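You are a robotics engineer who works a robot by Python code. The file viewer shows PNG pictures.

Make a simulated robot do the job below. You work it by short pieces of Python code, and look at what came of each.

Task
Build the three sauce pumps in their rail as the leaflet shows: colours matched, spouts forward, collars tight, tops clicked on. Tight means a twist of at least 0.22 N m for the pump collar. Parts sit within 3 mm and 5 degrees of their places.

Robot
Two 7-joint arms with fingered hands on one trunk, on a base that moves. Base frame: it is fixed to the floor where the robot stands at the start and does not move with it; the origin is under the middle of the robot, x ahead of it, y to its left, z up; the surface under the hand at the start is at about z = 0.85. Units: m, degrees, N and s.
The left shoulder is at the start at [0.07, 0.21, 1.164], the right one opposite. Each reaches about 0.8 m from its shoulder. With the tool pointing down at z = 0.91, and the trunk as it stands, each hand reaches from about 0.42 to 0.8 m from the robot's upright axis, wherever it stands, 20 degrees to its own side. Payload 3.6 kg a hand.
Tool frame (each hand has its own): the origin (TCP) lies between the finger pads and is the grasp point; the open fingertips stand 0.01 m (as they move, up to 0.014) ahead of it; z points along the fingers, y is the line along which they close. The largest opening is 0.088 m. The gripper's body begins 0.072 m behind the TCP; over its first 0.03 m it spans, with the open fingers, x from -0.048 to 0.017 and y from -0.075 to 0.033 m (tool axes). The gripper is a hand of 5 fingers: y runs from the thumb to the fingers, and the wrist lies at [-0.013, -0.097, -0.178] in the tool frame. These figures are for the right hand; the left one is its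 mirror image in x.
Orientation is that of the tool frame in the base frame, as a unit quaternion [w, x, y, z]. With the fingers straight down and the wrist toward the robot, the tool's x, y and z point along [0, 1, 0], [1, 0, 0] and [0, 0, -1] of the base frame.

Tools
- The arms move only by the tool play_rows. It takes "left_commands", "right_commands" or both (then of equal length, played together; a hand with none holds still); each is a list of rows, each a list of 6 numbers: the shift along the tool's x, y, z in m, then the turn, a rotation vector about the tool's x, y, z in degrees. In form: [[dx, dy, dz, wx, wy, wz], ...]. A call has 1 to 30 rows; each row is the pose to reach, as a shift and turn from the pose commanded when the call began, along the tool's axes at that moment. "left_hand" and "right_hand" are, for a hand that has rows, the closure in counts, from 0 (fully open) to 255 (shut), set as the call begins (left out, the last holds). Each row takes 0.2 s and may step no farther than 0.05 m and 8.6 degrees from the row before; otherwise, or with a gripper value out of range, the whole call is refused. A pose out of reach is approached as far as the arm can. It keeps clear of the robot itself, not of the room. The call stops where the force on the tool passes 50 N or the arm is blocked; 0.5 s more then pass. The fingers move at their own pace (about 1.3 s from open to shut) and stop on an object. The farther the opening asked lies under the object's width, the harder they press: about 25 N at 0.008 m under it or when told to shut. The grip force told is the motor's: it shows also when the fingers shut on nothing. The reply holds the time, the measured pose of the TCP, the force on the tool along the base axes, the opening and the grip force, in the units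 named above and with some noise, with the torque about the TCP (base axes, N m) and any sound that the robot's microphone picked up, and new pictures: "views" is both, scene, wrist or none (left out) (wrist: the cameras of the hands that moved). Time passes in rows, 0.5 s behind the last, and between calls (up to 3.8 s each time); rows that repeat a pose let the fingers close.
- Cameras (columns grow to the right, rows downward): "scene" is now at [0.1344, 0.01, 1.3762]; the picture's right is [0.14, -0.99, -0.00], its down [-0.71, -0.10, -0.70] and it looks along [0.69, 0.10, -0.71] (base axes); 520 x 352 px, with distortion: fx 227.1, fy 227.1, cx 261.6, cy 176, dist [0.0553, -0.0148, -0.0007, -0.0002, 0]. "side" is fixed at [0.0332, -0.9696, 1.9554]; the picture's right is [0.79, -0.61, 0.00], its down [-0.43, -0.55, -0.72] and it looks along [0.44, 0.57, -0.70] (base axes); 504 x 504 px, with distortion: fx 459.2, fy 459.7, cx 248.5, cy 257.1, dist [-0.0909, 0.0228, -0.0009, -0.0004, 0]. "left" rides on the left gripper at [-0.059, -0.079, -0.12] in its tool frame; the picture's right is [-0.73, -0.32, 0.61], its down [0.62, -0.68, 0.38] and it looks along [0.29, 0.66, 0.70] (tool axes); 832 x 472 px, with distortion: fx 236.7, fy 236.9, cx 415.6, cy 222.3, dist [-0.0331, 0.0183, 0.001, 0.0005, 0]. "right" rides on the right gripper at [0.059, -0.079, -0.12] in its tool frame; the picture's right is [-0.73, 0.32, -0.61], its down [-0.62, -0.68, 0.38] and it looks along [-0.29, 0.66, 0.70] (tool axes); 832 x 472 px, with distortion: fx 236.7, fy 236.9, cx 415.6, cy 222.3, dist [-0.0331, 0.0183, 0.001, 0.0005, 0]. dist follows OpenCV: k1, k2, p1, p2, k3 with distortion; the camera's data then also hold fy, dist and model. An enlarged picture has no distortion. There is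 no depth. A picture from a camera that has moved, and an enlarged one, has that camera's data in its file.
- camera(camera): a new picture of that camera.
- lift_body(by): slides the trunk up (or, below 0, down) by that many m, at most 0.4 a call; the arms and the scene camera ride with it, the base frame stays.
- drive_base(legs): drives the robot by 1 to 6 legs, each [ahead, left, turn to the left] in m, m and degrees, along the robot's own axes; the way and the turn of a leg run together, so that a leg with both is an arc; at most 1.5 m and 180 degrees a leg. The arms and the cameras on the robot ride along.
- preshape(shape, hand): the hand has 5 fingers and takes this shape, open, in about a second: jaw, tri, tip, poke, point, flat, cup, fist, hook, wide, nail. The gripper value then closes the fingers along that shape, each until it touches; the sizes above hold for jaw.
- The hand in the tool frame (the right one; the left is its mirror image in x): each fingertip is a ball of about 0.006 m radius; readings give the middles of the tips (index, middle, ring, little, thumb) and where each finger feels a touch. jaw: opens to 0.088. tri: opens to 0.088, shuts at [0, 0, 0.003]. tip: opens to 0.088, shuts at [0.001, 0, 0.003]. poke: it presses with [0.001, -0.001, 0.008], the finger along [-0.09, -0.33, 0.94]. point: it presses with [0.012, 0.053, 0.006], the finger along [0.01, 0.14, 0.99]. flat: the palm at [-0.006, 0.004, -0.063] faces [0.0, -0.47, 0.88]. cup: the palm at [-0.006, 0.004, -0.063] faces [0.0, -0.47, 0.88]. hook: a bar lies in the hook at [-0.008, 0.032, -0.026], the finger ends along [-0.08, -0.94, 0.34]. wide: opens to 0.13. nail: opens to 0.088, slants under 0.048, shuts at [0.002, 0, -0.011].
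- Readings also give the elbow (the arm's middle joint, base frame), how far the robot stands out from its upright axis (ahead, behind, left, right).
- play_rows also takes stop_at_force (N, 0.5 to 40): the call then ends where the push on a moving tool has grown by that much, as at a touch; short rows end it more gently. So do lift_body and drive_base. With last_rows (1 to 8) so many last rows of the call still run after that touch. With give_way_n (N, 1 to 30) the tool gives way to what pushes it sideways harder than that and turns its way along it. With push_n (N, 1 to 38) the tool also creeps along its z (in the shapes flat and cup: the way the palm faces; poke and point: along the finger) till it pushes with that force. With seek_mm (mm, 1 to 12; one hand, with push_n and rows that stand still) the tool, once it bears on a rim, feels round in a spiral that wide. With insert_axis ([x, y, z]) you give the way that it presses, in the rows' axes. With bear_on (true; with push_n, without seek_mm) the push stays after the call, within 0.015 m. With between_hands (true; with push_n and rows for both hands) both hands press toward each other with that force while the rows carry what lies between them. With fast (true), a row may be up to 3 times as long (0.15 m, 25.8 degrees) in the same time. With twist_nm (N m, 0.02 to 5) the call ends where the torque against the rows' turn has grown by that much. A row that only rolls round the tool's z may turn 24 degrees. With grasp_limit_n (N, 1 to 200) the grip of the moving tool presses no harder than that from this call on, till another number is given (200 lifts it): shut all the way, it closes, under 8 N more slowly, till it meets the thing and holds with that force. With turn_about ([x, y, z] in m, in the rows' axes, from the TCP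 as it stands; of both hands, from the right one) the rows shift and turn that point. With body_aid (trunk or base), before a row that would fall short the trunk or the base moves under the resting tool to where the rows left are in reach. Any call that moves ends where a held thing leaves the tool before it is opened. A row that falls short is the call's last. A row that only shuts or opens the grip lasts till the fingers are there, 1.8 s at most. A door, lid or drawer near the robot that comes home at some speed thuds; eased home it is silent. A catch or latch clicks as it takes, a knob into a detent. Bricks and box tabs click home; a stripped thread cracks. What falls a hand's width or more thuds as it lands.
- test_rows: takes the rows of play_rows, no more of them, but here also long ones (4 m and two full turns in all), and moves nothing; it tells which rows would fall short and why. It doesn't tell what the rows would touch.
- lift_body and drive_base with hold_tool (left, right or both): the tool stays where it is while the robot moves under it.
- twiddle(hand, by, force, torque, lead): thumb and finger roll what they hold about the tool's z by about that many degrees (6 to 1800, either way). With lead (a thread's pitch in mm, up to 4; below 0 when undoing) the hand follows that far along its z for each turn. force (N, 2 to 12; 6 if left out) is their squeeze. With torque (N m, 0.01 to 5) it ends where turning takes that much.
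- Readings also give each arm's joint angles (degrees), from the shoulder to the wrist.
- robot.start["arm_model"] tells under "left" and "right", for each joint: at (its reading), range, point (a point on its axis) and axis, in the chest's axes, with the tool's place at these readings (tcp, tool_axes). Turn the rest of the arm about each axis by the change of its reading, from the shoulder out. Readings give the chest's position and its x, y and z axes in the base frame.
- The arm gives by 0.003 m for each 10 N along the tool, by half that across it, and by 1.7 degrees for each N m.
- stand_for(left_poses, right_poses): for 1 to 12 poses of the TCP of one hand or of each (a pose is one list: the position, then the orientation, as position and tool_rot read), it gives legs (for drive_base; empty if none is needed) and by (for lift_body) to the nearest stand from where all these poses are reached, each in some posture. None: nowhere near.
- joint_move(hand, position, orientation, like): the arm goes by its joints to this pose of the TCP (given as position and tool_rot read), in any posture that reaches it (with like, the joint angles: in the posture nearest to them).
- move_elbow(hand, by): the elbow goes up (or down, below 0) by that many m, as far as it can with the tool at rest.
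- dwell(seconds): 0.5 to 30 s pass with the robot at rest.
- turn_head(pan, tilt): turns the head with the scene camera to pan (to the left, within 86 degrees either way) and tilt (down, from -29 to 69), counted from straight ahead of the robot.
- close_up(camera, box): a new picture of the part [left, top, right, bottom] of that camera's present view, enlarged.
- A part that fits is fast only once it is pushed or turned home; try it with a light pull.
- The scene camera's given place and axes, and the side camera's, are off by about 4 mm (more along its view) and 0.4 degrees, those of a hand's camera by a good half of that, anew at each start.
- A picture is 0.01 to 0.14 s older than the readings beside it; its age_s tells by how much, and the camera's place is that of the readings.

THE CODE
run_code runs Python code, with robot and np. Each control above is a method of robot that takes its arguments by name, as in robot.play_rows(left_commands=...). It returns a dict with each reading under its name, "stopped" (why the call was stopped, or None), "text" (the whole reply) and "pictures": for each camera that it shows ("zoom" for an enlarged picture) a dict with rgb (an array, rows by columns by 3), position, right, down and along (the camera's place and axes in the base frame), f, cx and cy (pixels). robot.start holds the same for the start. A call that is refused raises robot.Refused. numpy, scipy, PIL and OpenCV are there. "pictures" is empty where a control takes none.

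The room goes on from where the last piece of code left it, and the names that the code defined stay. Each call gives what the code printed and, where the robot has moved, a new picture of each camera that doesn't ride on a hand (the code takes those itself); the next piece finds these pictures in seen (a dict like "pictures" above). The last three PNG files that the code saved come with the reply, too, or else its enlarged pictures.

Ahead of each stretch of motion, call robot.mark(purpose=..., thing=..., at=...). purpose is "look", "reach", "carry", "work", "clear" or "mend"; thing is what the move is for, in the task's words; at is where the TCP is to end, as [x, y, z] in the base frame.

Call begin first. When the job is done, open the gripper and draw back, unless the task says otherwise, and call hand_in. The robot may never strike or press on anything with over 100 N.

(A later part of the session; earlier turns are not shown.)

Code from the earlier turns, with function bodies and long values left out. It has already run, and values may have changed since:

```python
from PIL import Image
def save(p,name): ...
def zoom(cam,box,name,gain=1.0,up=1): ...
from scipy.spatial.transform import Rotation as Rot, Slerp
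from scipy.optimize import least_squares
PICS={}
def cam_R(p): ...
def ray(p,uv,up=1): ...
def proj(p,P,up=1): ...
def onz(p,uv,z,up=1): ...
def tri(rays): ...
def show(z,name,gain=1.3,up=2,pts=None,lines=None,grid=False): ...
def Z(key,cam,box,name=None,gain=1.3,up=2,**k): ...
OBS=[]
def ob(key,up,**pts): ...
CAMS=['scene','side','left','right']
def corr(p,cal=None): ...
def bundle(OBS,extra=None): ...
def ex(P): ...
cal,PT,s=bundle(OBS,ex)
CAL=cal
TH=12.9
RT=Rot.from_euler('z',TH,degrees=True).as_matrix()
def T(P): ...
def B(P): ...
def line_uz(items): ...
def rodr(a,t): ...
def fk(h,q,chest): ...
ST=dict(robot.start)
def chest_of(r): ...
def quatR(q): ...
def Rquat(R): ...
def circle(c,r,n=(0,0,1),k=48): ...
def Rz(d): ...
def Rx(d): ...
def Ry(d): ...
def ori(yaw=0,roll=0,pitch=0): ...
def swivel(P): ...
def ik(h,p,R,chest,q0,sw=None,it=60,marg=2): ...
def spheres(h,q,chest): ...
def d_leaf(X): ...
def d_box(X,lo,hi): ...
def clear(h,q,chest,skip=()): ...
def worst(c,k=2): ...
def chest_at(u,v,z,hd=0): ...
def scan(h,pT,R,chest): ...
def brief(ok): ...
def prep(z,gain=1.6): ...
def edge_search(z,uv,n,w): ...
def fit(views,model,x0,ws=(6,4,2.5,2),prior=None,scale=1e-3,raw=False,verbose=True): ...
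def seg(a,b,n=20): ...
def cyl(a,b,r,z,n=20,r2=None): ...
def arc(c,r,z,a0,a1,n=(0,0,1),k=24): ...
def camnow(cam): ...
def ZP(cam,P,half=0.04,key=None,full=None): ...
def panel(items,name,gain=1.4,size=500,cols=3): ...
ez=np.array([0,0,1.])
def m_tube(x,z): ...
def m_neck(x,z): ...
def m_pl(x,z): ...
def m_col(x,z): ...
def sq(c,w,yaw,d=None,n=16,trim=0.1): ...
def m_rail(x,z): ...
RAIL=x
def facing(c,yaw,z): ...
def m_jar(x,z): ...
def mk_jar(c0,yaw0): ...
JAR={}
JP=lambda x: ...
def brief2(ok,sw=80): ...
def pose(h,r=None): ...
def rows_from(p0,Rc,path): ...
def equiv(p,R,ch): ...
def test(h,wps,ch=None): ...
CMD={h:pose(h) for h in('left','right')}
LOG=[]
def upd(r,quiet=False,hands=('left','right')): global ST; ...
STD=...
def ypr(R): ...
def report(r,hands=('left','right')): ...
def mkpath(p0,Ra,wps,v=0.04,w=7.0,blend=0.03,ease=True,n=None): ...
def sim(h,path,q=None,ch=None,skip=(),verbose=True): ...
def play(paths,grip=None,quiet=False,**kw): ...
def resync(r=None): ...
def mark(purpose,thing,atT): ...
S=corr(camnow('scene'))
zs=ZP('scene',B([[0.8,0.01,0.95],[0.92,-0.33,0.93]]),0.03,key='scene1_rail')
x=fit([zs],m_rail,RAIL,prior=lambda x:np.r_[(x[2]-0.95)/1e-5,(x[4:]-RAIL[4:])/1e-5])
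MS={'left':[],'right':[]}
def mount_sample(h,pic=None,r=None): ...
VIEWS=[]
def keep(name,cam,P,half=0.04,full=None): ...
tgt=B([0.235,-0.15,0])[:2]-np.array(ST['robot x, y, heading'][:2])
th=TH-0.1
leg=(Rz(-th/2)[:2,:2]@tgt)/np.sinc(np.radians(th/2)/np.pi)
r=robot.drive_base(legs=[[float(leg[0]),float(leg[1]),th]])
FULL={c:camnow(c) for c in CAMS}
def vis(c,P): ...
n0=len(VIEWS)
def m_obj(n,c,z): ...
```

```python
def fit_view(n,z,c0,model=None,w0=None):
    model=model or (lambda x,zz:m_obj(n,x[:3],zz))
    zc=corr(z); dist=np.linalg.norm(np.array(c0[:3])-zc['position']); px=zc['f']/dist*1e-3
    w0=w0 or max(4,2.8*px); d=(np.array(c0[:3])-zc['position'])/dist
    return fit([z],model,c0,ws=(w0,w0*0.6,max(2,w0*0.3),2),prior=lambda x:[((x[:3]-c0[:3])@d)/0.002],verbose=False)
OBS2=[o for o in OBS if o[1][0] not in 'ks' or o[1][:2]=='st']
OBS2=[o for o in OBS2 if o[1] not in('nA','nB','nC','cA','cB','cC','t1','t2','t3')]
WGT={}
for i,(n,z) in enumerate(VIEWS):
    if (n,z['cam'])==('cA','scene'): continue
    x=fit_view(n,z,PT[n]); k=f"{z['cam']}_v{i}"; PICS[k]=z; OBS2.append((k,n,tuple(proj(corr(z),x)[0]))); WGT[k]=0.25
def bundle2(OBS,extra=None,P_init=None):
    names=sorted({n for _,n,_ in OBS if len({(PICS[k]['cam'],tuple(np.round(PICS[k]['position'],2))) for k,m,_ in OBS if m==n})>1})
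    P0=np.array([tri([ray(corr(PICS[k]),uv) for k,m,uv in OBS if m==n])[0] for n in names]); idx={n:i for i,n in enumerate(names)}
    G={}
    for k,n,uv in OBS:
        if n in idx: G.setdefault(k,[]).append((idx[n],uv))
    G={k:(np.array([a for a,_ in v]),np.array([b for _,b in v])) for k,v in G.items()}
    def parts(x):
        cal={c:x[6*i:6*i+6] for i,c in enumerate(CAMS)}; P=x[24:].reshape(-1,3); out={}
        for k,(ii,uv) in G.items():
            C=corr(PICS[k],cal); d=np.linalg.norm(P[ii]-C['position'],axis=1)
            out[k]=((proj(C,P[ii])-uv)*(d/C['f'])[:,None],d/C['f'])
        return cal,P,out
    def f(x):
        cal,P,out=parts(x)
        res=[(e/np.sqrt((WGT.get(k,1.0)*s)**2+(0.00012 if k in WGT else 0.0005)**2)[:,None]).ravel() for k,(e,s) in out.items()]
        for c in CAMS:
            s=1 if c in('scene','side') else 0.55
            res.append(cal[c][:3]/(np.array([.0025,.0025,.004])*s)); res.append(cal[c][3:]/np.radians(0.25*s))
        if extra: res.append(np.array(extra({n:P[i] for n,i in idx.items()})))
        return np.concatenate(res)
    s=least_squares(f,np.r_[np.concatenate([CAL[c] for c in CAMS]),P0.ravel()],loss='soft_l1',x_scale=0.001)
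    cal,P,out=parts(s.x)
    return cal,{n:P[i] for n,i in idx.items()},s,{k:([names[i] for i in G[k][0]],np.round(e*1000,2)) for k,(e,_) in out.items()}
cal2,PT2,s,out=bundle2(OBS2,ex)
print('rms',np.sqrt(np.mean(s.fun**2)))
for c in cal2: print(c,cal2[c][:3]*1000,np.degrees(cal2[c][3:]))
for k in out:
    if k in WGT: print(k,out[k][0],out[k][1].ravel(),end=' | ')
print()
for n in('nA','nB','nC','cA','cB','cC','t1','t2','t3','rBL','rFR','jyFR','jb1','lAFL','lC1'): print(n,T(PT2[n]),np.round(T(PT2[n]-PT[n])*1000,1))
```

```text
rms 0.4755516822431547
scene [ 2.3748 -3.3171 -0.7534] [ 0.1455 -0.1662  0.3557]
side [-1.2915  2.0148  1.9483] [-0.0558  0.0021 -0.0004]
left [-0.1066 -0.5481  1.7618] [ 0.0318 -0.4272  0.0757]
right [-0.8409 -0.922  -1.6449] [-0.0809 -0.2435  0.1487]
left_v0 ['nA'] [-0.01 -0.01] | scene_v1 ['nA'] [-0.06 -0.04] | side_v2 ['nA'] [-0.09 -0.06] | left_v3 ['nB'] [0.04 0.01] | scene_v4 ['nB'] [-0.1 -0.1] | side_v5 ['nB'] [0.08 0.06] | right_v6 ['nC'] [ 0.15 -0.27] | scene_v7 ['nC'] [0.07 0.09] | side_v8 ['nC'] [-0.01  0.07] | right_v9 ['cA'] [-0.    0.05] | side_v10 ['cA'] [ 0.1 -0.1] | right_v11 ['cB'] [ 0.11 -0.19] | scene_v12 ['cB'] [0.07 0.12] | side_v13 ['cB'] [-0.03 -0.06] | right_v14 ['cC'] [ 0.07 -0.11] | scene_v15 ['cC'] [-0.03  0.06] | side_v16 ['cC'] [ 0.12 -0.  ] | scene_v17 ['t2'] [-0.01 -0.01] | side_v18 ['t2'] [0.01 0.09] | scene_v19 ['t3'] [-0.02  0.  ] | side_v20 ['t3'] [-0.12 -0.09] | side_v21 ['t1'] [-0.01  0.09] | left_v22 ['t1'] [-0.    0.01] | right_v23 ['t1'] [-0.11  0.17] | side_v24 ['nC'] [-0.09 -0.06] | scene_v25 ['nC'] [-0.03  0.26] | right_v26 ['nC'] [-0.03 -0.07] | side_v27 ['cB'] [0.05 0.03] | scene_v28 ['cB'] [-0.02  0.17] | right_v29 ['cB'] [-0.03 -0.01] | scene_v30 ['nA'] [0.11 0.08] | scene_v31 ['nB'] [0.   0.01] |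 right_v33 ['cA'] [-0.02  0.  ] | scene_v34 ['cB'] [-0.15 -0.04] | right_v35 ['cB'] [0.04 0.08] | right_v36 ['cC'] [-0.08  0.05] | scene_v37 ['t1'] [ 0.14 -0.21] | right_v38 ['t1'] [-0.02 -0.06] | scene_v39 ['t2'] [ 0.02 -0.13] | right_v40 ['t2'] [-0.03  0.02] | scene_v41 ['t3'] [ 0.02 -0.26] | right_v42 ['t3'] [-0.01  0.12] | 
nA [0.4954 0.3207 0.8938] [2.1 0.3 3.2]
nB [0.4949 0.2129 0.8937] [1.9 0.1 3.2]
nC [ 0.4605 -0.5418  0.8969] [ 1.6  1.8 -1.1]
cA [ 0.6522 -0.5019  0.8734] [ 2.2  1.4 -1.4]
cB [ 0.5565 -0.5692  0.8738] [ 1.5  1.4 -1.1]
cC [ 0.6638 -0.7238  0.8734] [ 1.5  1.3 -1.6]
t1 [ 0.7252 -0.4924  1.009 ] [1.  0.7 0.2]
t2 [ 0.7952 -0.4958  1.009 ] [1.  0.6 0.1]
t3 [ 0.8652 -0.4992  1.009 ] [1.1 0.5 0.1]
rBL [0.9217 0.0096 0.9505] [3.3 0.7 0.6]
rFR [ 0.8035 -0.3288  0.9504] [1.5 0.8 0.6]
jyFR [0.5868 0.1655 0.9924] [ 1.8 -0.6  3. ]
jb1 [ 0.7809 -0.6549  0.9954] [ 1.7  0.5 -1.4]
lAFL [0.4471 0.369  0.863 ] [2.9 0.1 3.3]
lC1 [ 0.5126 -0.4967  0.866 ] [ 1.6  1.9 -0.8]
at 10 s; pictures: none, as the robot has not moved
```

```python
CAL=cal2; PT.update(PT2)
def mount(h):
    sx=np.array([-1,1,1.]); allp=[m[0]*(sx if hh=='left' else 1) for hh in MS for m in MS[hh]]
    p=np.clip(np.mean(allp,0),np.array([0.059,-0.079,-0.12])-0.0005,np.array([0.059,-0.079,-0.12])+0.0005)
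    Rm=Rot.from_matrix([m[1] for m in MS[h]]).mean().as_matrix()
    return p*(sx if h=='left' else 1),Rm
TRUE={}
def true_pose(h,pic=None):
    pic=pic or camnow(h); mp,mR=mount(h); R=cam_R(pic).T@mR; return np.array(pic['position'])-R@mp,R
def upd(r,quiet=False,hands=('left','right')):
    global ST
    ST={**ST,**{k:v for k,v in r.items() if k in STD and k!='pictures'}}; LOG.append({k:v for k,v in r.items() if k!='pictures'})
    for h in('left','right'):
        FULL[h]=camnow(h); mount_sample(h,FULL[h]); TRUE[h]=true_pose(h,FULL[h])
    if not quiet: report(r,hands)
    return r
def report(r,hands=('left','right')):
    print('t',r.get('t'),'stopped',r.get('stopped'),'chest',T(ST['chest position']),{k:v for k,v in r.items() if k not in STD and 'joints allow' not in k})
    for h in hands:
        p,R=TRUE[h]; q=ST[h+'_joint angles']; ch=chest_of(ST)
        print(' ',h,'T',T(p),'ypr',np.round(ypr(R),1),'cmd-true',np.round(T(CMD[h][0]-p)*1000,1),'F',np.round(T(ST[h+'_wrist_force']),1),'M',np.round(T(ST[h+'_wrist_torque']),2),'w',ST[h+'_width'],'grip',ST[h+'_finger_force'])
        print('     q',np.round(q).astype(int),'sw',round(swivel(fk(h,q,ch)[2])),'elbow',T(ST[h+'_elbow']),worst(clear(h,q,ch)))
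def resync(*hs):
    for h in hs or CMD: CMD[h]=TRUE[h]
def play(paths,grip=None,quiet=False,**kw):
    a={}; n=max(len(p) for p in paths.values())
    for h,p in paths.items():
        p=p+[p[-1]]*(n-len(p)); a[h+'_commands']=rows_from(*CMD[h],p)
        if grip and h in grip: a[h+'_hand']=int(grip[h])
    r=robot.play_rows(**a,**kw); upd(r,True)
    for h,p in paths.items():
        CMD[h]=p[-1]
        if r['stopped'] or any(k in kw for k in('push_n','give_way_n')): CMD[h]=TRUE[h]
    if not quiet: report(r,tuple(paths))
    return r
for h in('left','right'): TRUE[h]=true_pose(h)
resync()
zs=[PICS['side_rail2'],PICS['scene1_rail'],ZP('scene',B([[0.8,0.01,0.95],[0.92,-0.33,0.93]]),0.03,key='scene2_rail'),ZP('left',B([[0.8,0.01,0.95],[0.92,-0.1,0.95]]),0.03,key='left2_rail')]
RAIL=fit(zs,m_rail,RAIL+np.r_[0.002,0.0007,0.0005,np.zeros(6)]); print('rail',RAIL,RAIL[3]*1000)
it=[(z,B([0.86,-0.161 if i<3 else -0.08,0.94]),0.19 if i<3 else 0.12,(lambda zc:m_rail(RAIL,zc))) for i,z in enumerate(zs)][2:]
for n in JAR:
    vs=[PICS[c+'_j'+n] for c in('side','scene')]
    x0=JAR[n].copy(); x0[:3]+=[0.0018,0,0.003] if n!='brown' else [0.0017,0.0005,-0.0014]
    if n=='yellow': vs.append(ZP('left',B(x0[:3])-0.03*ez,0.09))
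    if n=='brown': vs.append(ZP('right',B(x0[:3])-0.05*ez,0.1))
    m=mk_jar(x0[:3],x0[3]*1000)
    JAR[n]=fit(vs,m,x0,prior=JP); print(n,JAR[n][:3],JAR[n][3]*1000)
    if n!='red': it.append((vs[-1],B(x0[:3])-0.04*ez,0.11,(lambda zc,m=m,x=JAR[n]:m(x,zc))))
panel(it,'a.png',size=650,cols=2,gain=1.6)
POCK={n:(np.r_[RAIL[:2],0]+Rz(RAIL[3]*1000)@np.array([0,k*RAIL[8],0]))[:2] for n,k in(('brown',1),('red',0),('yellow',-1))}; print(POCK)
j=JAR['yellow']; g=np.array([j[0],j[1]-0.003,j[2]-0.016])
P1=mkpath(*CMD['left'],[(g+[0,0,0.04],ori(0)),(g,ori(0))],v=0.03); q,_=sim('left',P1)
pk=np.r_[POCK['yellow']-[0,0.003],1.10]
P2=mkpath(*P1[-1],[(g+[0,0,0.06],ori(0)),([0.80,0.17,1.10],ori(0)),([0.862,0.0,1.105],ori(0)),(pk,ori(0))]); q,_=sim('left',P2,q)
P3=mkpath(*P2[-1],[(np.r_[pk[:2],0.98],ori(0))]); q,_=sim('left',P3,q)
```

```text
fit n 939 inl 0.93 med 0.24
rail [ 0.8619 -0.1598  0.9505 -0.0002  0.1148  0.3397  0.0977  0.0986  0.1102] -0.21513874347173856
   fit n 255 inl 0.89 med 0.22
brown [ 0.7953 -0.7158  0.9949] -32.07720204706486
   fit n 271 inl 0.89 med 0.27
yellow [0.6322 0.2117 0.9923] -0.08634442111622896
   fit n 173 inl 0.93 med 0.24
red [0.6334 0.3199 0.9919] -0.2490854674863488
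{'brown': array([ 0.8623, -0.0496]), 'red': array([ 0.8619, -0.1598]), 'yellow': array([ 0.8615, -0.27  ])}
  sim left rows 5 worst (0.079, 'leaf', 'cam', 3) err 0.0 end q [ 123  103 -136  134   51  -56   43] sw 90 elbow [0.2811 0.3624 1.1876]
  sim left rows 19 worst (-0.024, 'shelf', 'elbow', 14) err 0.0 end q [ 108  -10 -113   55   85  -64   71] sw 59 elbow [ 0.595  -0.0247  1.3141]
  sim left rows 5 worst (0.007, 'led', 'elbow', 0) err 0.0 end q [  97  -13 -121   53   77  -55   79] sw 58 elbow [ 0.6025 -0.0354  1.2515]
at 10 s; pictures: a.png
```

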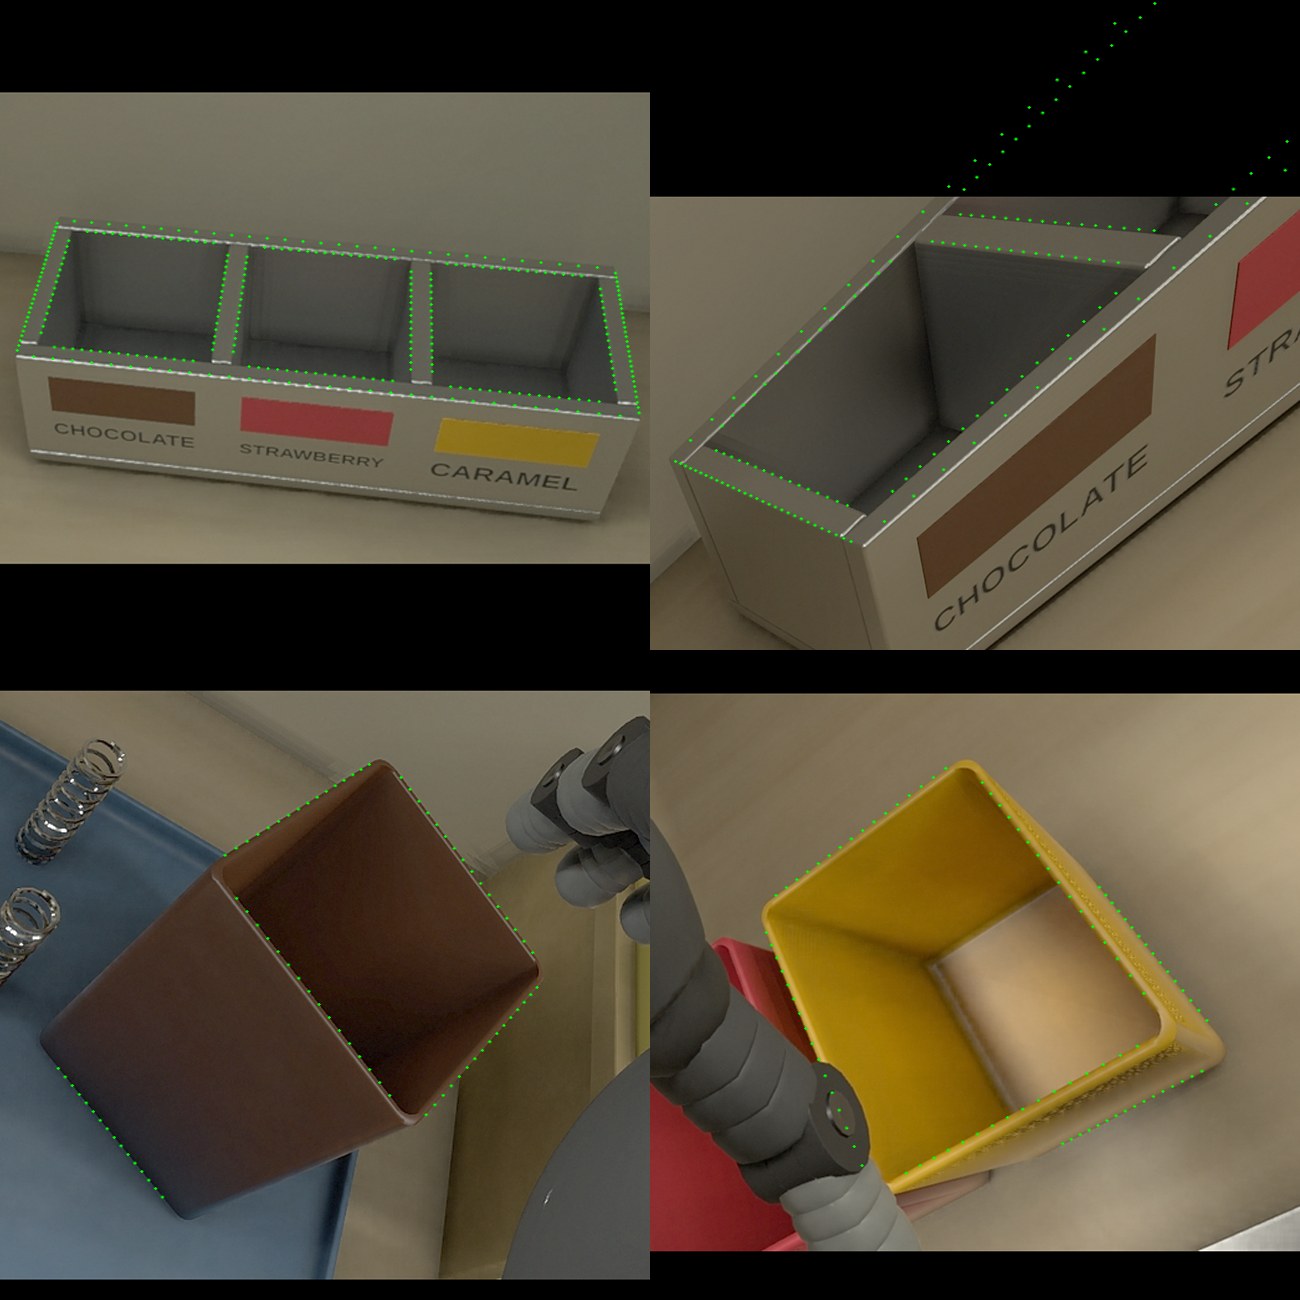

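```python
def simseq(h,q,ch,segs,skip=('tubes',),v=0.04,verbose=True):
    p,R,_,_=fk(h,q,ch); out=[]
    for wps in segs:
        path=mkpath(p,R,wps,v=v); q,W=sim(h,path,q,ch,skip,verbose=False); p,R=path[-1]
        pp,RR,P,_=fk(h,q,ch); out.append(f"[{W[0]:.3f} {W[1]}/{W[2]} sw{swivel(P):.0f} ez{P[3][2]:.2f} e{np.linalg.norm(pp-p)*1000:.0f}]")
    if verbose: print('   ',' '.join(out),np.round(q).astype(int))
    return q
def setsw(h,q,ch,sw):
    p,R,_,_=fk(h,q,ch); return ik(h,p,R,ch,q,sw,it=100)[0]
def jar_segs(g,yaw,pk,via):
    g=np.array(g); return [[(g+[0,0,0.04],ori(yaw)),(g,ori(yaw))],[(g+[0,0,0.06],ori(yaw))]+via+[(np.r_[pk,1.095],ori(0))],[(np.r_[pk,0.982],ori(0))]]
c0=chest_of(ST)
for dz in(0,-0.03,-0.06,-0.09):
    ch=(c0[0]+[0,0,dz],c0[1]); print('dz',dz)
    for sw in(None,112):
        q=np.array(ST['left_joint angles'],float)
        if sw: q=setsw('left',q,ch,sw)
        print('  L sw0',round(swivel(fk('left',q,ch)[2])),end='')
        simseq('left',q,ch,jar_segs([0.632,0.209,0.976],0,POCK['yellow'],[([0.80,0.17,1.095],ori(0)),([0.862,0.0,1.095],ori(0))]))
    for sw in(None,-100,-120):
        q=np.array(ST['right_joint angles'],float)
        if sw: q=setsw('right',q,ch,sw)
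        print('  R sw0',round(swivel(fk('right',q,ch)[2])),end='')
        simseq('right',q,ch,jar_segs([0.795,-0.716,0.979],-32,POCK['brown'],[([0.80,-0.68,1.16],ori(-25)),([0.84,-0.4,1.145],ori(0)),([0.86,-0.1,1.145],ori(0))]))
```

```text
dz 0
  L sw0 101    [0.079 leaf/cam sw90 ez1.19 e0] [-0.021 shelf/elbow sw59 ez1.31 e0] [0.007 led/elbow sw58 ez1.25 e0] [  97  -12 -121   54   76  -55   79]
  L sw0 109    [0.079 leaf/cam sw97 ez1.16 e0] [-0.032 shelf/elbow sw50 ez1.33 e0] [-0.002 shelf/elbow sw48 ez1.27 e0] [ 100  -14 -128   54   84  -51   80]
  R sw0 -73    [0.063 led/wrist sw-116 ez1.13 e0] [-0.009 led/wrist sw-87 ez1.26 e0] [0.031 leaf/elbow sw-87 ez1.20 e0] [ 85  -5 -97  58  53 -67  73]
  R sw0 -100    [0.063 led/wrist sw-75 ez1.23 e0] [-0.009 led/wrist sw-72 ez1.29 e0] [0.022 led/elbow sw-71 ez1.23 e0] [  92   -7 -110   58   65  -61   77]
  R sw0 -113    [0.064 led/wrist sw-58 ez1.28 e0] [-0.044 led/fore sw-47 ez1.34 e0] [-0.009 shelf/elbow sw-45 ez1.28 e0] [ 103  -13 -131   58   86  -48   81]
dz -0.03
  L sw0 101    [0.079 leaf/cam sw94 ez1.16 e0] [-0.003 shelf/elbow sw59 ez1.30 e0] [0.023 led/elbow sw57 ez1.24 e0] [ 100  -11 -119   56   79  -57   78]
  L sw0 109    [0.079 leaf/cam sw105 ez1.11 e0] [-0.018 led/fore sw46 ez1.32 e0] [0.011 shelf/elbow sw44 ez1.26 e0] [ 106  -15 -130   56   90  -51   78]
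  R sw0 -73    [0.075 tub/knuck sw-119 ez1.10 e0] [-0.009 led/wrist sw-83 ez1.25 e0] [0.028 leaf/elbow sw-83 ez1.20 e0] [ 90  -5 -98  59  59 -68  73]
  R sw0 -100    [0.075 tub/knuck sw-78 ez1.21 e0] [-0.009 led/wrist sw-72 ez1.28 e0] [0.038 led/elbow sw-71 ez1.22 e0] [  95   -6 -108   59   67  -63   76]
  R sw0 -113    [0.075 tub/knuck sw-61 ez1.25 e0] [-0.043 led/fore sw-45 ez1.32 e0] [0.006 shelf/elbow sw-43 ez1.27 e0] [ 107  -13 -131   59   90  -49   79]
dz -0.06
  L sw0 101    [0.079 leaf/cam sw98 ez1.13 e0] [0.016 led/elbow sw59 ez1.28 e0] [0.040 led/elbow sw57 ez1.23 e0] [ 104  -11 -118   57   81  -59   76]
  L sw0 109    [0.079 leaf/cam sw109 ez1.07 e0] [-0.009 led/fore sw44 ez1.30 e0] [0.028 led/fore sw41 ez1.25 e0] [ 110  -15 -131   57   95  -51   76]
  R sw0 -73    [0.075 tub/knuck sw-121 ez1.08 e0] [-0.009 led/wrist sw-80 ez1.24 e0] [0.019 leaf/upper sw-79 ez1.19 e0] [  94   -5 -100   60   64  -69   72]
  R sw0 -100    [0.075 tub/knuck sw-82 ez1.19 e0] [-0.009 led/wrist sw-72 ez1.26 e0] [0.032 leaf/upper sw-71 ez1.21 e0] [  98   -6 -106   60   70  -65   74]
  R sw0 -113    [0.075 tub/knuck sw-65 ez1.23 e0] [-0.031 led/fore sw-44 ez1.30 e0] [0.024 led/fore sw-41 ez1.26 e0] [ 111  -13 -131   60   94  -50   77]
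dz -0.09
  L sw0 101    [0.079 leaf/cam sw101 ez1.10 e0] [0.033 led/fore sw59 ez1.26 e0] [0.034 leaf/elbow sw57 ez1.21 e0] [ 106  -10 -116   57   84  -61   73]
  L sw0 109    [0.079 leaf/cam sw109 ez1.06 e0] [0.014 led/fore sw48 ez1.27 e0] [0.046 led/fore sw46 ez1.23 e0] [ 111  -13 -125   57   94  -56   74]
  R sw0 -73    [0.075 tub/knuck sw-119 ez1.07 e0] [-0.009 led/wrist sw-73 ez1.24 e0] [0.013 leaf/upper sw-72 ez1.19 e0] [ 100   -5 -104   60   71  -68   72]
  R sw0 -100    [0.075 tub/knuck sw-86 ez1.16 e0] [-0.009 led/wrist sw-72 ez1.24 e0] [0.014 leaf/upper sw-71 ez1.19 e0] [ 101   -6 -105   60   72  -67   72]
  R sw0 -113    [0.075 tub/knuck sw-67 ez1.21 e0] [-0.019 led/fore sw-43 ez1.28 e0] [0.036 led/fore sw-39 ez1.25 e0] [ 114  -13 -130   60   99  -51   74]
at 10 s; pictures: none, as the robot has not moved
```

```python
viaB=[([0.76,-0.70,1.10],ori(-28)),([0.645,-0.60,1.10],ori(-10)),([0.645,-0.43,1.10],ori(0)),([0.72,-0.3,1.10],ori(0)),([0.73,-0.09,1.095],ori(0))]
for dz in(0,-0.03,-0.05):
    ch=(c0[0]+[0,0,dz],c0[1]); print('dz',dz)
    for sw in(50,65,80,90):
        q=np.array(ST['left_joint angles'],float); q=setsw('left',q,ch,sw)
        print('  L sw0',round(swivel(fk('left',q,ch)[2])),end='')
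        simseq('left',q,ch,jar_segs([0.632,0.209,0.976],0,POCK['yellow'],[([0.80,0.17,1.095],ori(0)),([0.862,0.0,1.095],ori(0))]))
    for yw in(-30,30):
        q=np.array(ST['left_joint angles'],float); print('  L yaw',yw,end='')
        simseq('left',q,ch,jar_segs([0.632,0.209,0.976],0,POCK['yellow'],[([0.80,0.17,1.095],ori(yw)),([0.862,0.0,1.095],ori(yw/2))]))
    for sw in(None,-85):
        q=np.array(ST['right_joint angles'],float)
        if sw: q=setsw('right',q,ch,sw)
        print('  R sw0',round(swivel(fk('right',q,ch)[2])),end='')
        simseq('right',q,ch,jar_segs([0.795,-0.716,0.979],-32,POCK['brown'],viaB))
```

```text
dz 0
  L sw0 50    [0.079 leaf/cam sw61 ez1.31 e0] [-0.023 led/fore sw69 ez1.33 e142] [0.006 shelf/elbow sw62 ez1.33 e181] [-66 146  56 108  59 -31  93]
  L sw0 65    [0.079 leaf/cam sw66 ez1.29 e0] [0.047 led/wrist sw94 ez1.25 e0] [0.014 leaf/elbow sw94 ez1.19 e0] [ 82  -8 -91  54  48 -70  71]
  L sw0 80    [0.079 leaf/cam sw72 ez1.27 e0] [0.047 led/wrist sw94 ez1.25 e0] [0.014 leaf/elbow sw94 ez1.19 e0] [ 82  -8 -91  54  48 -70  71]
  L sw0 90    [0.079 leaf/cam sw78 ez1.24 e0] [0.047 led/wrist sw94 ez1.25 e0] [0.014 leaf/elbow sw94 ez1.19 e0] [ 82  -8 -91  54  48 -70  71]
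  L yaw -30    [0.079 leaf/cam sw90 ez1.19 e0] [-0.031 shelf/elbow sw49 ez1.33 e0] [-0.003 shelf/elbow sw47 ez1.27 e0] [ 101  -15 -129   54   85  -50   80]
  L yaw 30    [0.079 leaf/cam sw90 ez1.19 e0] [-0.017 shelf/elbow sw62 ez1.31 e0] [0.011 led/elbow sw62 ez1.25 e0] [  95  -11 -118   54   73  -57   79]
  R sw0 -73    [0.063 led/wrist sw-116 ez1.13 e0] [0.006 shelf/fore sw-68 ez1.33 e135] [0.010 shelf/elbow sw-61 ez1.33 e173] [-66 146  54 113  42 -36 110]
  R sw0 -85    [0.063 led/wrist sw-99 ez1.17 e0] [-0.005 led/elbow sw-74 ez1.29 e0] [0.027 led/elbow sw-74 ez1.23 e0] [  91   -7 -108   58   63  -62   76]
dz -0.03
  L sw0 50    [0.079 leaf/cam sw58 ez1.31 e0] [-0.013 led/fore sw71 ez1.31 e135] [0.027 shelf/elbow sw64 ez1.30 e169] [-66 146  59 107  63 -33  89]
  L sw0 65    [0.079 leaf/cam sw65 ez1.28 e0] [-0.011 led/fore sw71 ez1.31 e135] [0.027 shelf/elbow sw64 ez1.30 e169] [-66 146  59 107  63 -33  89]
  L sw0 80    [0.079 leaf/cam sw73 ez1.25 e0] [0.047 led/wrist sw89 ez1.24 e0] [0.010 leaf/elbow sw89 ez1.18 e0] [ 86  -7 -93  56  54 -71  71]
  L sw0 90    [0.079 leaf/cam sw81 ez1.21 e0] [0.047 led/wrist sw89 ez1.24 e0] [0.010 leaf/elbow sw89 ez1.18 e0] [ 86  -7 -93  56  54 -71  71]
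  L yaw -30    [0.079 leaf/cam sw94 ez1.16 e0] [-0.015 shelf/elbow sw49 ez1.31 e0] [0.014 shelf/elbow sw47 ez1.26 e0] [ 105  -14 -128   56   88  -52   78]
  L yaw 30    [0.079 leaf/cam sw94 ez1.16 e0] [0.002 shelf/elbow sw63 ez1.29 e0] [0.028 led/elbow sw62 ez1.23 e0] [  99  -10 -116   56   75  -59   77]
  R sw0 -73    [0.075 tub/knuck sw-119 ez1.10 e0] [0.005 shelf/elbow sw-73 ez1.27 e0] [0.040 led/elbow sw-72 ez1.22 e0] [  95   -6 -107   59   67  -63   76]
  R sw0 -85    [0.075 tub/knuck sw-102 ez1.15 e0] [0.005 shelf/elbow sw-73 ez1.27 e0] [0.040 led/elbow sw-72 ez1.22 e0] [  95   -6 -107   59   67  -63   76]
dz -0.05
  L sw0 50    [0.079 leaf/cam sw56 ez1.31 e0] [-0.005 led/fore sw73 ez1.29 e132] [0.042 shelf/elbow sw65 ez1.28 e161] [-66 146  61 107  65 -34  87]
  L sw0 65    [0.079 leaf/cam sw65 ez1.28 e0] [-0.003 led/fore sw73 ez1.29 e132] [0.042 shelf/elbow sw65 ez1.28 e161] [-66 146  61 107  65 -34  87]
  L sw0 80    [0.079 leaf/cam sw74 ez1.24 e0] [0.048 led/wrist sw86 ez1.24 e0] [0.008 leaf/elbow sw86 ez1.18 e0] [ 90  -7 -94  56  57 -71  71]
  L sw0 90    [0.079 leaf/cam sw83 ez1.20 e0] [0.048 led/wrist sw86 ez1.24 e0] [0.008 leaf/elbow sw86 ez1.18 e0] [ 90  -7 -94  56  57 -71  71]
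  L yaw -30    [0.079 leaf/cam sw97 ez1.14 e0] [-0.002 shelf/elbow sw49 ez1.30 e0] [0.026 led/elbow sw47 ez1.25 e0] [ 107  -13 -127   56   90  -53   77]
  L yaw 30    [0.079 leaf/cam sw97 ez1.14 e0] [0.014 led/elbow sw63 ez1.28 e0] [0.040 led/elbow sw62 ez1.22 e0] [ 100  -10 -114   56   77  -61   76]
  R sw0 -73    [0.075 tub/knuck sw-121 ez1.09 e0] [0.013 shelf/elbow sw-72 ez1.27 e0] [0.038 leaf/upper sw-71 ez1.21 e0] [  97   -6 -107   60   69  -64   75]
  R sw0 -85    [0.075 tub/knuck sw-104 ez1.13 e0] [0.013 shelf/elbow sw-72 ez1.27 e0] [0.038 leaf/upper sw-71 ez1.21 e0] [  97   -6 -107   60   69  -64   75]
at 10 s; pictures: none, as the robot has not moved
```

```python
def go(h,wps,grip=None,v=0.04,w=7.0,blend=0.03,check=0.005,skip=('tubes',),quiet=False,extra=0,ease=True,**kw):
    path=mkpath(*CMD[h],wps,v=v,w=w,blend=blend,ease=ease)
    if check is not None:
        q,W=sim(h,path,skip=skip,verbose=not quiet)
        if W[0]<check: raise RuntimeError(f'clearance {W}')
    return play({h:path+[path[-1]]*extra},grip={h:grip} if grip is not None else None,quiet=quiet,**kw)
def grip(h,val,n=1,quiet=False,**kw): return play({h:[CMD[h]]*n},grip={h:val},quiet=quiet,**kw)
j=JAR['yellow']; g=np.array([j[0],j[1]-0.003,j[2]-0.018])
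mark('reach','yellow jar',g)
go('left',[(g+[0,0,0.045],ori(0)),(g,ori(0))],v=0.03)
r=grip('left',255,grasp_limit_n=14); print(r['text'])
save(FULL['left'],'a.png')
```

```text
sim left rows 6 worst (0.079, 'leaf', 'cam', 3) err 0.0 end q [ 123  103 -137  134   50  -55   44] sw 90 elbow [0.2814 0.3625 1.1877]
t 11.6 stopped None chest [ 0.2392 -0.1501  1.2356] {}
  left T [0.6296 0.2082 0.9747] ypr [0.2 0.1 0.2] cmd-true [ 2.6  0.5 -0.3] F [ 0.6  0.2 -0.5] M [ 0.01  0.02 -0.04] w 0.1296 grip 0.1
     q [ 111  101 -128  134   49  -52   47] sw 86 elbow [0.2826 0.3659 1.2074] [(0.079, 'leaf', 'cam'), (0.143, 'table', 'knuck')]
t 13.5 stopped None chest [ 0.2392 -0.1503  1.2356] {'left_mean force': [0.23, 0.09, 0.6], 'left_touch': [None, [0.0086, 0.0443, 0.0026], [0.0234, 0.043, -0.0004], [0.0356, 0.0439, -0.0155], [-0.0009, -0.0498, -0.0157]], 'right_mean force': [0.11, 0.03, 0.01]}
  left T [0.6316 0.2075 0.9741] ypr [0.1 0.1 0. ] cmd-true [0.6 1.2 0.2] F [-1.  -0.1  3.5] M [-0.02  0.08 -0.03] w 0.0957 grip 13.8
     q [ 112  101 -128  134   49  -52   47] sw 86 elbow [0.2873 0.3635 1.2047] [(0.079, 'leaf', 'cam'), (0.144, 'table', 'knuck')]
t: 13.5
left_position: [0.5699, 0.3423, 0.9727]
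left_tool_rot: [-0.001, 0.621, 0.784, -0.001]
left_wrist_force: [-1.0, -0.3, 3.5]
left_mean force: [0.23, 0.09, 0.6]
left_wrist_torque: [-0.04, 0.07, -0.03]
left_width: 0.0957
left_finger_force: 13.8
left_shape: wide
left_fingertips: [[-0.005, 0.0556, -0.0002], [0.0092, 0.049, 0.0031], [0.0222, 0.0495, 0.0], [0.0361, 0.0477, -0.0165], [-0.0001, -0.0588, -0.0018]]
left_touch: [-, [0.0086, 0.0443, 0.0026], [0.0234, 0.043, -0.0004], [0.0356, 0.0439, -0.0155], [-0.0009, -0.0498, -0.0157]]
left_joint angles: [111.5, 100.8, -128.1, 133.8, 48.6, -52.5, 47.1]
left_elbow: [0.1989, 0.4185, 1.2047]
right_position: [0.7922, -0.4887, 1.1018]
right_tool_rot: [0.001, 0.722, 0.692, 0.001]
right_wrist_force: [-0.3, -0.1, 1.1]
right_mean force: [0.11, 0.03, 0.01]
right_wrist_torque: [0.0, 0.01, -0.02]
right_width: 0.1295
right_finger_force: 0.1
right_shape: wide
right_fingertips: [[0.0049, 0.0715, -0.011], [-0.0094, 0.0716, -0.0107], [-0.0229, 0.0711, -0.0137], [-0.0396, 0.0658, -0.0315], [-0.0002, -0.0705, -0.0131]]
right_joint angles: [31.7, 110.7, -38.1, 112.4, 84.7, -46.4, 33.7]
right_elbow: [0.4127, -0.576, 1.3268]
left joints allow a turn about the tool's z of: [130.0, -40.0]
trunk travel left (down, up): [-0.77, 0.17]
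robot x, y, heading: [0.2636, -0.0962, 12.7]
stands out: [0.506, 0.267, 0.585, 0.57]
chest position: [0.2667, -0.0931, 1.2356]
chest axes: [[0.9762, 0.2168, -0.0011], [-0.2168, 0.9762, 0.0003], [0.0011, -0.0001, 1.0]]
head pan, tilt: [8.3, 45.4]
at 13 s; pictures: scene, side, a.png
```

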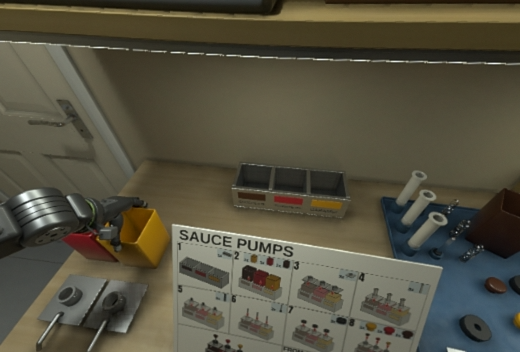

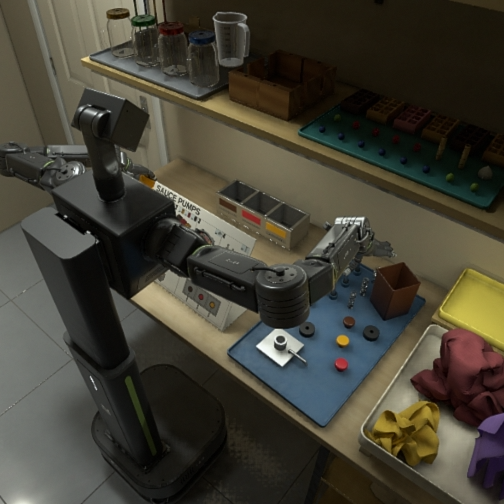

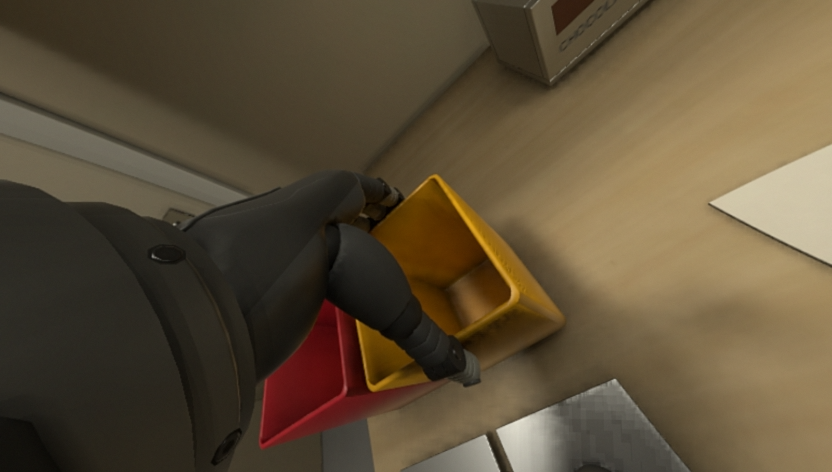

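```python
def sq3(c,R,w,n=16,trim=0.1):
    C=[c+R@np.array([a*w/2,b*w/2,0]) for a,b in((-1,1),(-1,-1),(1,-1),(1,1))]
    return [seg(C[i]+(C[(i+1)%4]-C[i])*trim,C[i]+(C[(i+1)%4]-C[i])*(1-trim),n) for i in range(4)]
def mk_jar6(c0,Rj,bottom=True):
    "x: base pos of rim centre, rotvec*0.1"
    def m(x,z):
        R=Rot.from_rotvec(x[3:6]*10).as_matrix()@Rj; c=x[:3]; d=np.array(z['position'])-c0
        F=[i for i,n in enumerate(([-1,0,0],[0,-1,0],[1,0,0],[0,1,0])) if (Rj@n)@d>0.05]
        top=sq3(c,R,0.0937); inn=sq3(c,R,0.088); bot=sq3(c-0.139*R[:,2],R,0.0884,trim=0.15)
        L=[top[i] for i in range(4) if i not in F]+[inn[i] for i in F]
        if bottom:
            L+=[bot[i] for i in F]
            for i,(a,b) in enumerate(((-1,1),(-1,-1),(1,-1),(1,1))):
                if (i in F)!=((i-1)%4 in F):
                    dd=Rj.T@d-np.array([a,b,0])*0.043; nn=np.array([-dd[1],dd[0],0]); nn/=np.linalg.norm(nn); nn*=np.sign(nn@[a,b,0])
                    p1=c+R@(np.array([a,b,0])*(0.0468-0.004)+0.004*nn); p2=c+R@(np.array([a,b,0])*(0.0442-0.004)+0.004*nn-[0,0,0.139]); L.append(seg(p1+(p2-p1)*0.08,p1+(p2-p1)*0.9,20))
        return L
    return m
def meas_jar(c0,Rj,cams,name='a.png',ws=(14,9,5,3,2),bottom=True):
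    vs=[ZP(c,c0-0.06*Rj[:,2],0.11) for c in cams]; m=mk_jar6(c0,Rj,bottom)
    x=fit(vs,m,np.r_[c0,0,0,0],ws=ws)
    panel([(z,c0-0.05*Rj[:,2],0.115,(lambda zc:m(x,zc))) for z in vs],name,size=550,gain=1.6)
    R=Rot.from_rotvec(x[3:6]*10).as_matrix()@Rj
    print('jar rim',T(x[:3]),'rot about u,v,z',np.round(Rot.from_matrix(RT.T@R).as_rotvec(degrees=True),1),'foot',T(x[:3]-0.139*R[:,2])); return x[:3],R
c,Rj=meas_jar(B(JAR['yellow'][:3]),RT,['left','scene'],'b.png')
def hold(h,c,R): p,Rt=TRUE[h]; return Rt.T@(c-p),Rt.T@R
def held(h,H): p,Rt=TRUE[h]; return p+Rt@H[0],Rt@H[1]
def tool_for(H,c,R): Rt=R@H[1].T; return T(c-Rt@H[0]),Rt
HJ=hold('left',c,Rj)
mark('carry','yellow jar',np.r_[POCK['yellow'],0.98])
r=go('left',[(g+[0,0,0.06],ori(0)),([0.80,0.16,1.095],ori(0))])
print(r.get('left_touch'),r['left_fingertips'])
c,Rj=meas_jar(*held('left',HJ),['left','scene','side']); HJ=hold('left',c,Rj); print(HJ)
```

```text
fit n 229 inl 0.86 med 0.43
jar rim [0.6269 0.21   0.9939] rot about u,v,z [ 0.1 -0.1  0.5] foot [0.6273 0.2103 0.8549]
  sim left rows 8 worst (0.044, 'led', 'fore', 7) err 0.0 end q [ 117   64 -117  104   74  -57   46] sw 80 elbow [0.4546 0.3257 1.2936]
t 15.7 stopped None chest [ 0.2406 -0.1514  1.2365] {'left_touch': [[-0.0058, 0.0456, -0.0145], [0.0089, 0.0461, 0.0036], [0.0227, 0.0462, 0.0002], [0.0361, 0.0446, -0.0135], [-0.0017, -0.0479, -0.0134]]}
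  left T [0.7982 0.1591 1.0969] ypr [0.3 0.1 0.2] cmd-true [ 1.8  0.9 -1.9] F [ 0.6  1.2 -1. ] M [-0.   -0.02 -0.01] w 0.0941 grip 13.8
     q [ 112   66 -110  106   73  -60   46] sw 83 elbow [0.453  0.3279 1.2841] [(0.042, 'led', 'wrist'), (0.052, 'shelf', 'wrist')]
[[-0.0058, 0.0456, -0.0145], [0.0089, 0.0461, 0.0036], [0.0227, 0.0462, 0.0002], [0.0361, 0.0446, -0.0135], [-0.0017, -0.0479, -0.0134]] [[-0.0053, 0.0517, 0.0007], [0.0092, 0.0496, 0.0027], [0.0222, 0.0495, 0.0], [0.0361, 0.0477, -0.0165], [-0.0008, -0.0536, -0.0005]]
   fit n 373 inl 0.88 med 0.26
jar rim [0.7963 0.1618 1.1135] rot about u,v,z [-0.8 -0.7  1.7] foot [0.7979 0.16   0.9745]
(array([ 0.0027, -0.002 , -0.0165]), array([[ 0.0245,  0.9996,  0.0143],
       [ 0.9996, -0.0243, -0.0146],
       [-0.0142,  0.0147, -0.9998]]))
at 16 s; pictures: scene, side, b.png, a.png
```

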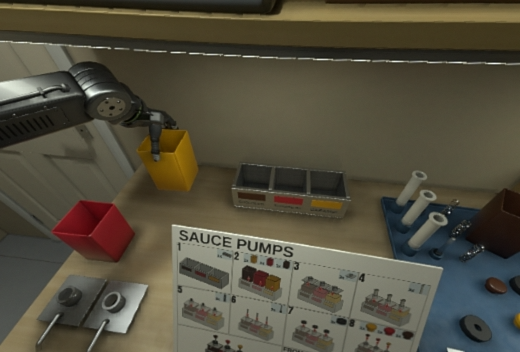

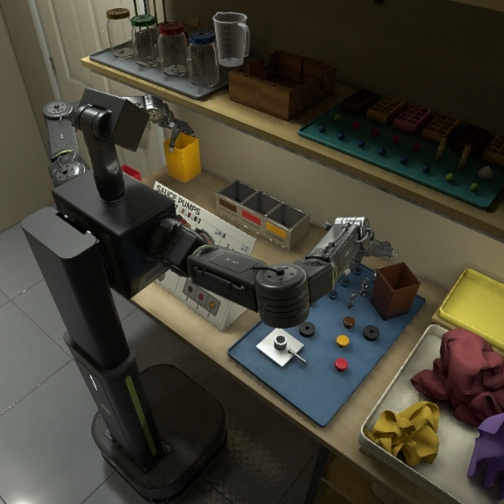

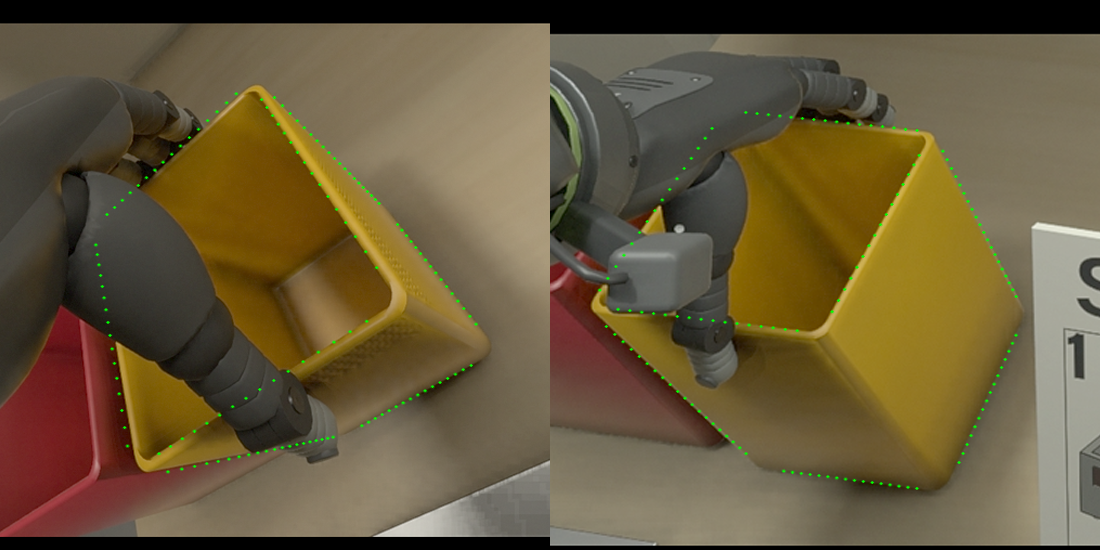

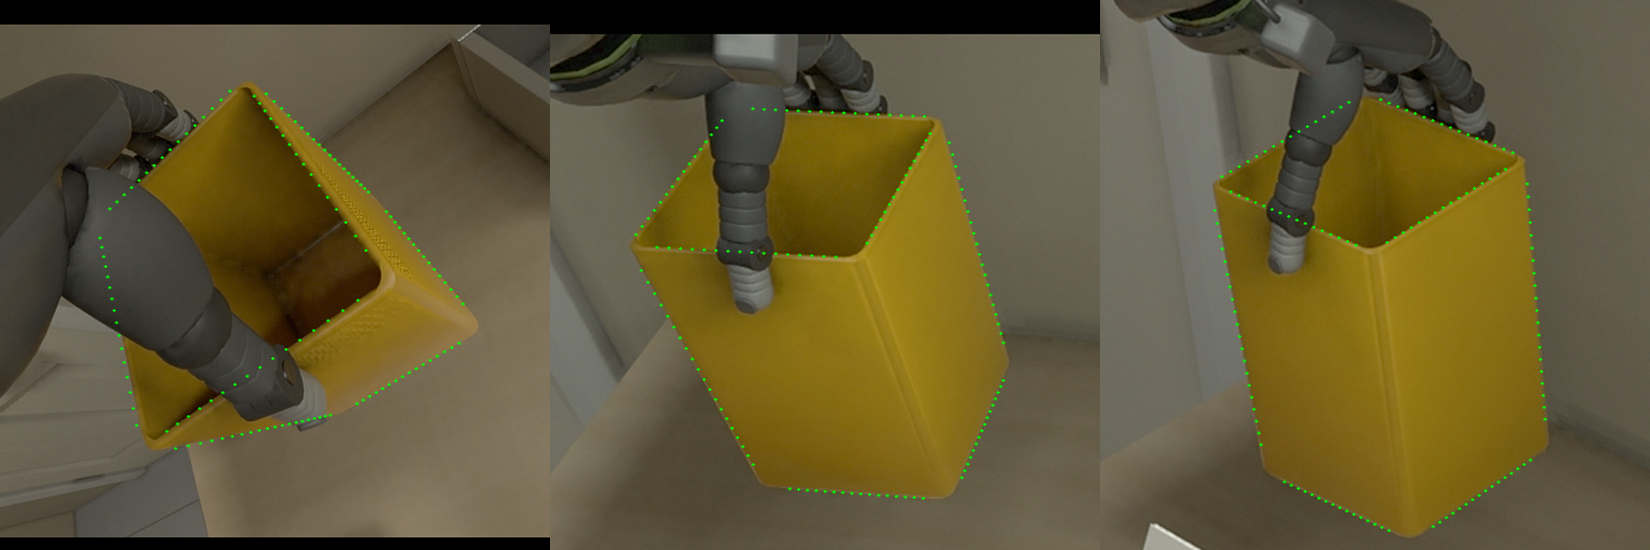

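```python
c,Rj=meas_jar(c+B([-0.001,0,-0.002]),Rj,['left','scene','side'],ws=(8,6,5,3,2,2)); HJ=hold('left',c,Rj); print(HJ[0])
pT,Rt=tool_for(HJ,B(np.r_[POCK['yellow'],1.106]),RT@Rz(-0.2)); print(pT,ypr(Rt))
q=np.array(ST['left_joint angles'],float); ch=chest_of(ST)
for sw in(None,90,95,100):
    q1=setsw('left',q,ch,sw) if sw else q
    print(sw,fk('left',q1,ch)[2][3][2].round(3),end='');simseq('left',q1,ch,[[([0.862,0.0,1.092],Rt)],[([0.862,-0.15,1.09],Rt)],[(pT,Rt)],[(pT-[0,0,0.11],Rt)]])
```

```text
fit n 376 inl 0.88 med 0.26
jar rim [0.7963 0.1618 1.1134] rot about u,v,z [-0.8 -0.7  1.6] foot [0.798  0.16   0.9745]
[ 0.0027 -0.002  -0.0165]
[ 0.8632 -0.2726  1.0894] [-1.5983  0.817   0.8411]
None 1.282    [0.026 led/fore sw75 ez1.30 e0] [0.003 led/elbow sw72 ez1.31 e0] [0.003 led/elbow sw71 ez1.29 e0] [0.027 led/elbow sw71 ez1.23 e0] [  90  -11 -110   51   68  -60   73]
90 1.257    [0.044 led/wrist sw86 ez1.27 e0] [0.032 led/elbow sw84 ez1.27 e0] [0.032 led/elbow sw83 ez1.27 e0] [0.031 leaf/elbow sw83 ez1.21 e0] [  86  -10 -100   51   58  -65   70]
95 1.238    [0.044 led/wrist sw94 ez1.24 e0] [0.057 shelf/wrist sw93 ez1.24 e0] [0.055 led/elbow sw92 ez1.25 e0] [0.016 leaf/elbow sw93 ez1.19 e0] [ 82  -9 -92  51  51 -68  67]
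100 1.219    [0.044 led/wrist sw102 ez1.21 e0] [0.057 shelf/wrist sw96 ez1.23 e0] [0.059 shelf/wrist sw96 ez1.24 e0] [0.011 leaf/elbow sw96 ez1.19 e0] [ 80  -9 -90  51  48 -69  66]
at 16 s; pictures: a.png
```

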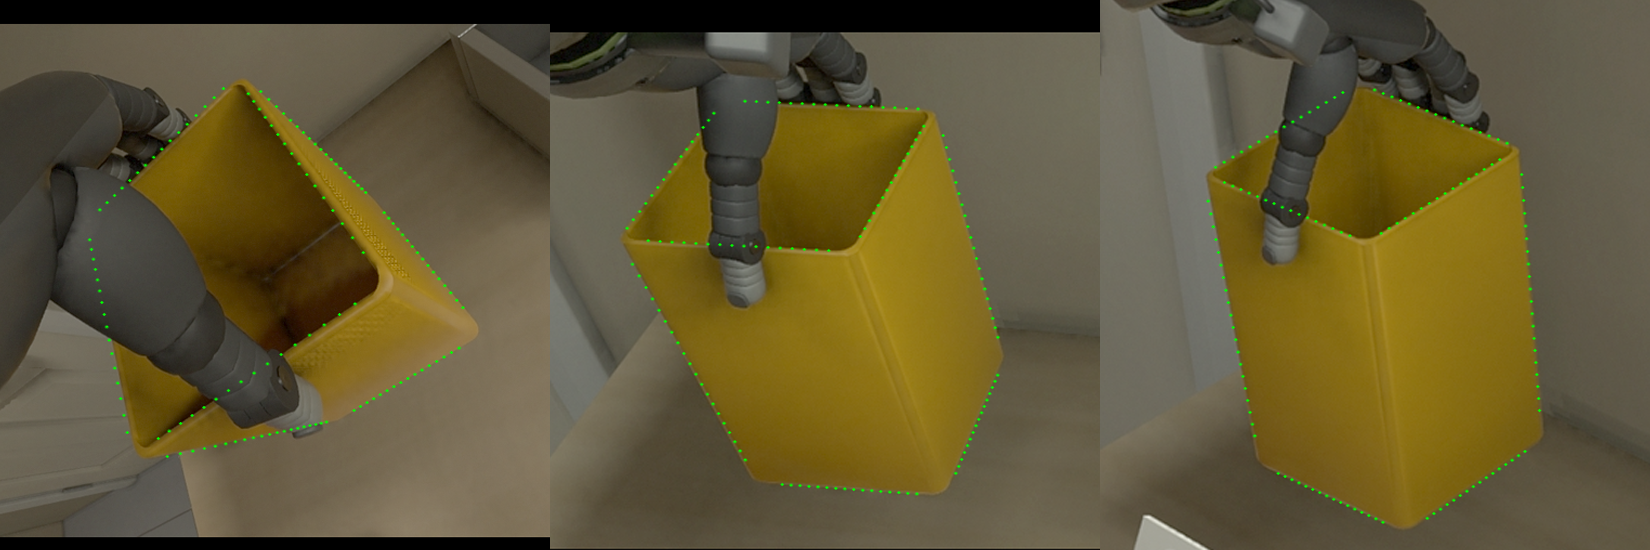

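```python
upd(robot.move_elbow(hand='left',by=-0.025),hands=('left',)); resync('left')
r=go('left',[([0.862,0.0,1.092],Rt),(pT,Rt)])
c,Rj=meas_jar(*held('left',HJ),['left','scene','side'],ws=(8,5,3,2)); HJ=hold('left',c,Rj); print(HJ[0],POCK['yellow'])
```

```text
t 16.7 stopped None chest [ 0.2402 -0.1513  1.2344] {'left_touch': [[-0.0066, 0.0469, -0.0148], [0.0086, 0.0473, 0.003], [0.0231, 0.0471, -0.0007], [0.0363, 0.0445, -0.0104], [-0.0015, -0.0477, -0.0142]]}
  left T [0.7983 0.1601 1.0969] ypr [ 0.2  0.2 -0.1] cmd-true [ 1.7 -0.1 -1.9] F [ 0.8  0.3 -2. ] M [-0.01  0.   -0.02] w 0.0954 grip 13.6
     q [103  67 -98 106  71 -64  44] sw 88 elbow [0.4538 0.3304 1.2615] [(0.042, 'led', 'wrist'), (0.052, 'shelf', 'wrist')]
  sim left rows 13 worst (0.025, 'led', 'elbow', 8) err 0.0 end q [ 98  -9 -97  53  68 -72  65] sw 80 elbow [ 0.6046 -0.018   1.2709]
t 20.2 stopped None chest [ 0.2414 -0.1542  1.2359] {'left_touch': [[-0.0063, 0.0454, -0.0135], [0.0091, 0.046, 0.0021], [0.0234, 0.0452, -0.0012], [0.0363, 0.0446, -0.012], [-0.001, -0.0481, -0.014]]}
  left T [ 0.8631 -0.2741  1.0898] ypr [-1.7  0.9  0.9] cmd-true [ 0.   1.5 -0.4] F [ 1.3  0.5 -1.9] M [0. 0. 0.] w 0.0961 grip 13.9
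     q [ 97  -8 -96  54  67 -72  66] sw 80 elbow [ 0.6064 -0.0164  1.2729] [(0.034, 'led', 'elbow'), (0.041, 'shelf', 'elbow')]
   fit n 328 inl 0.81 med 0.44
jar rim [ 0.8622 -0.2707  1.1038] rot about u,v,z [-2.   1.6 -0.1] foot [ 0.8584 -0.2755  0.965 ]
[ 0.0036 -0.0012 -0.0139] [ 0.8615 -0.27  ]
at 20 s; pictures: scene, side, a.png
```

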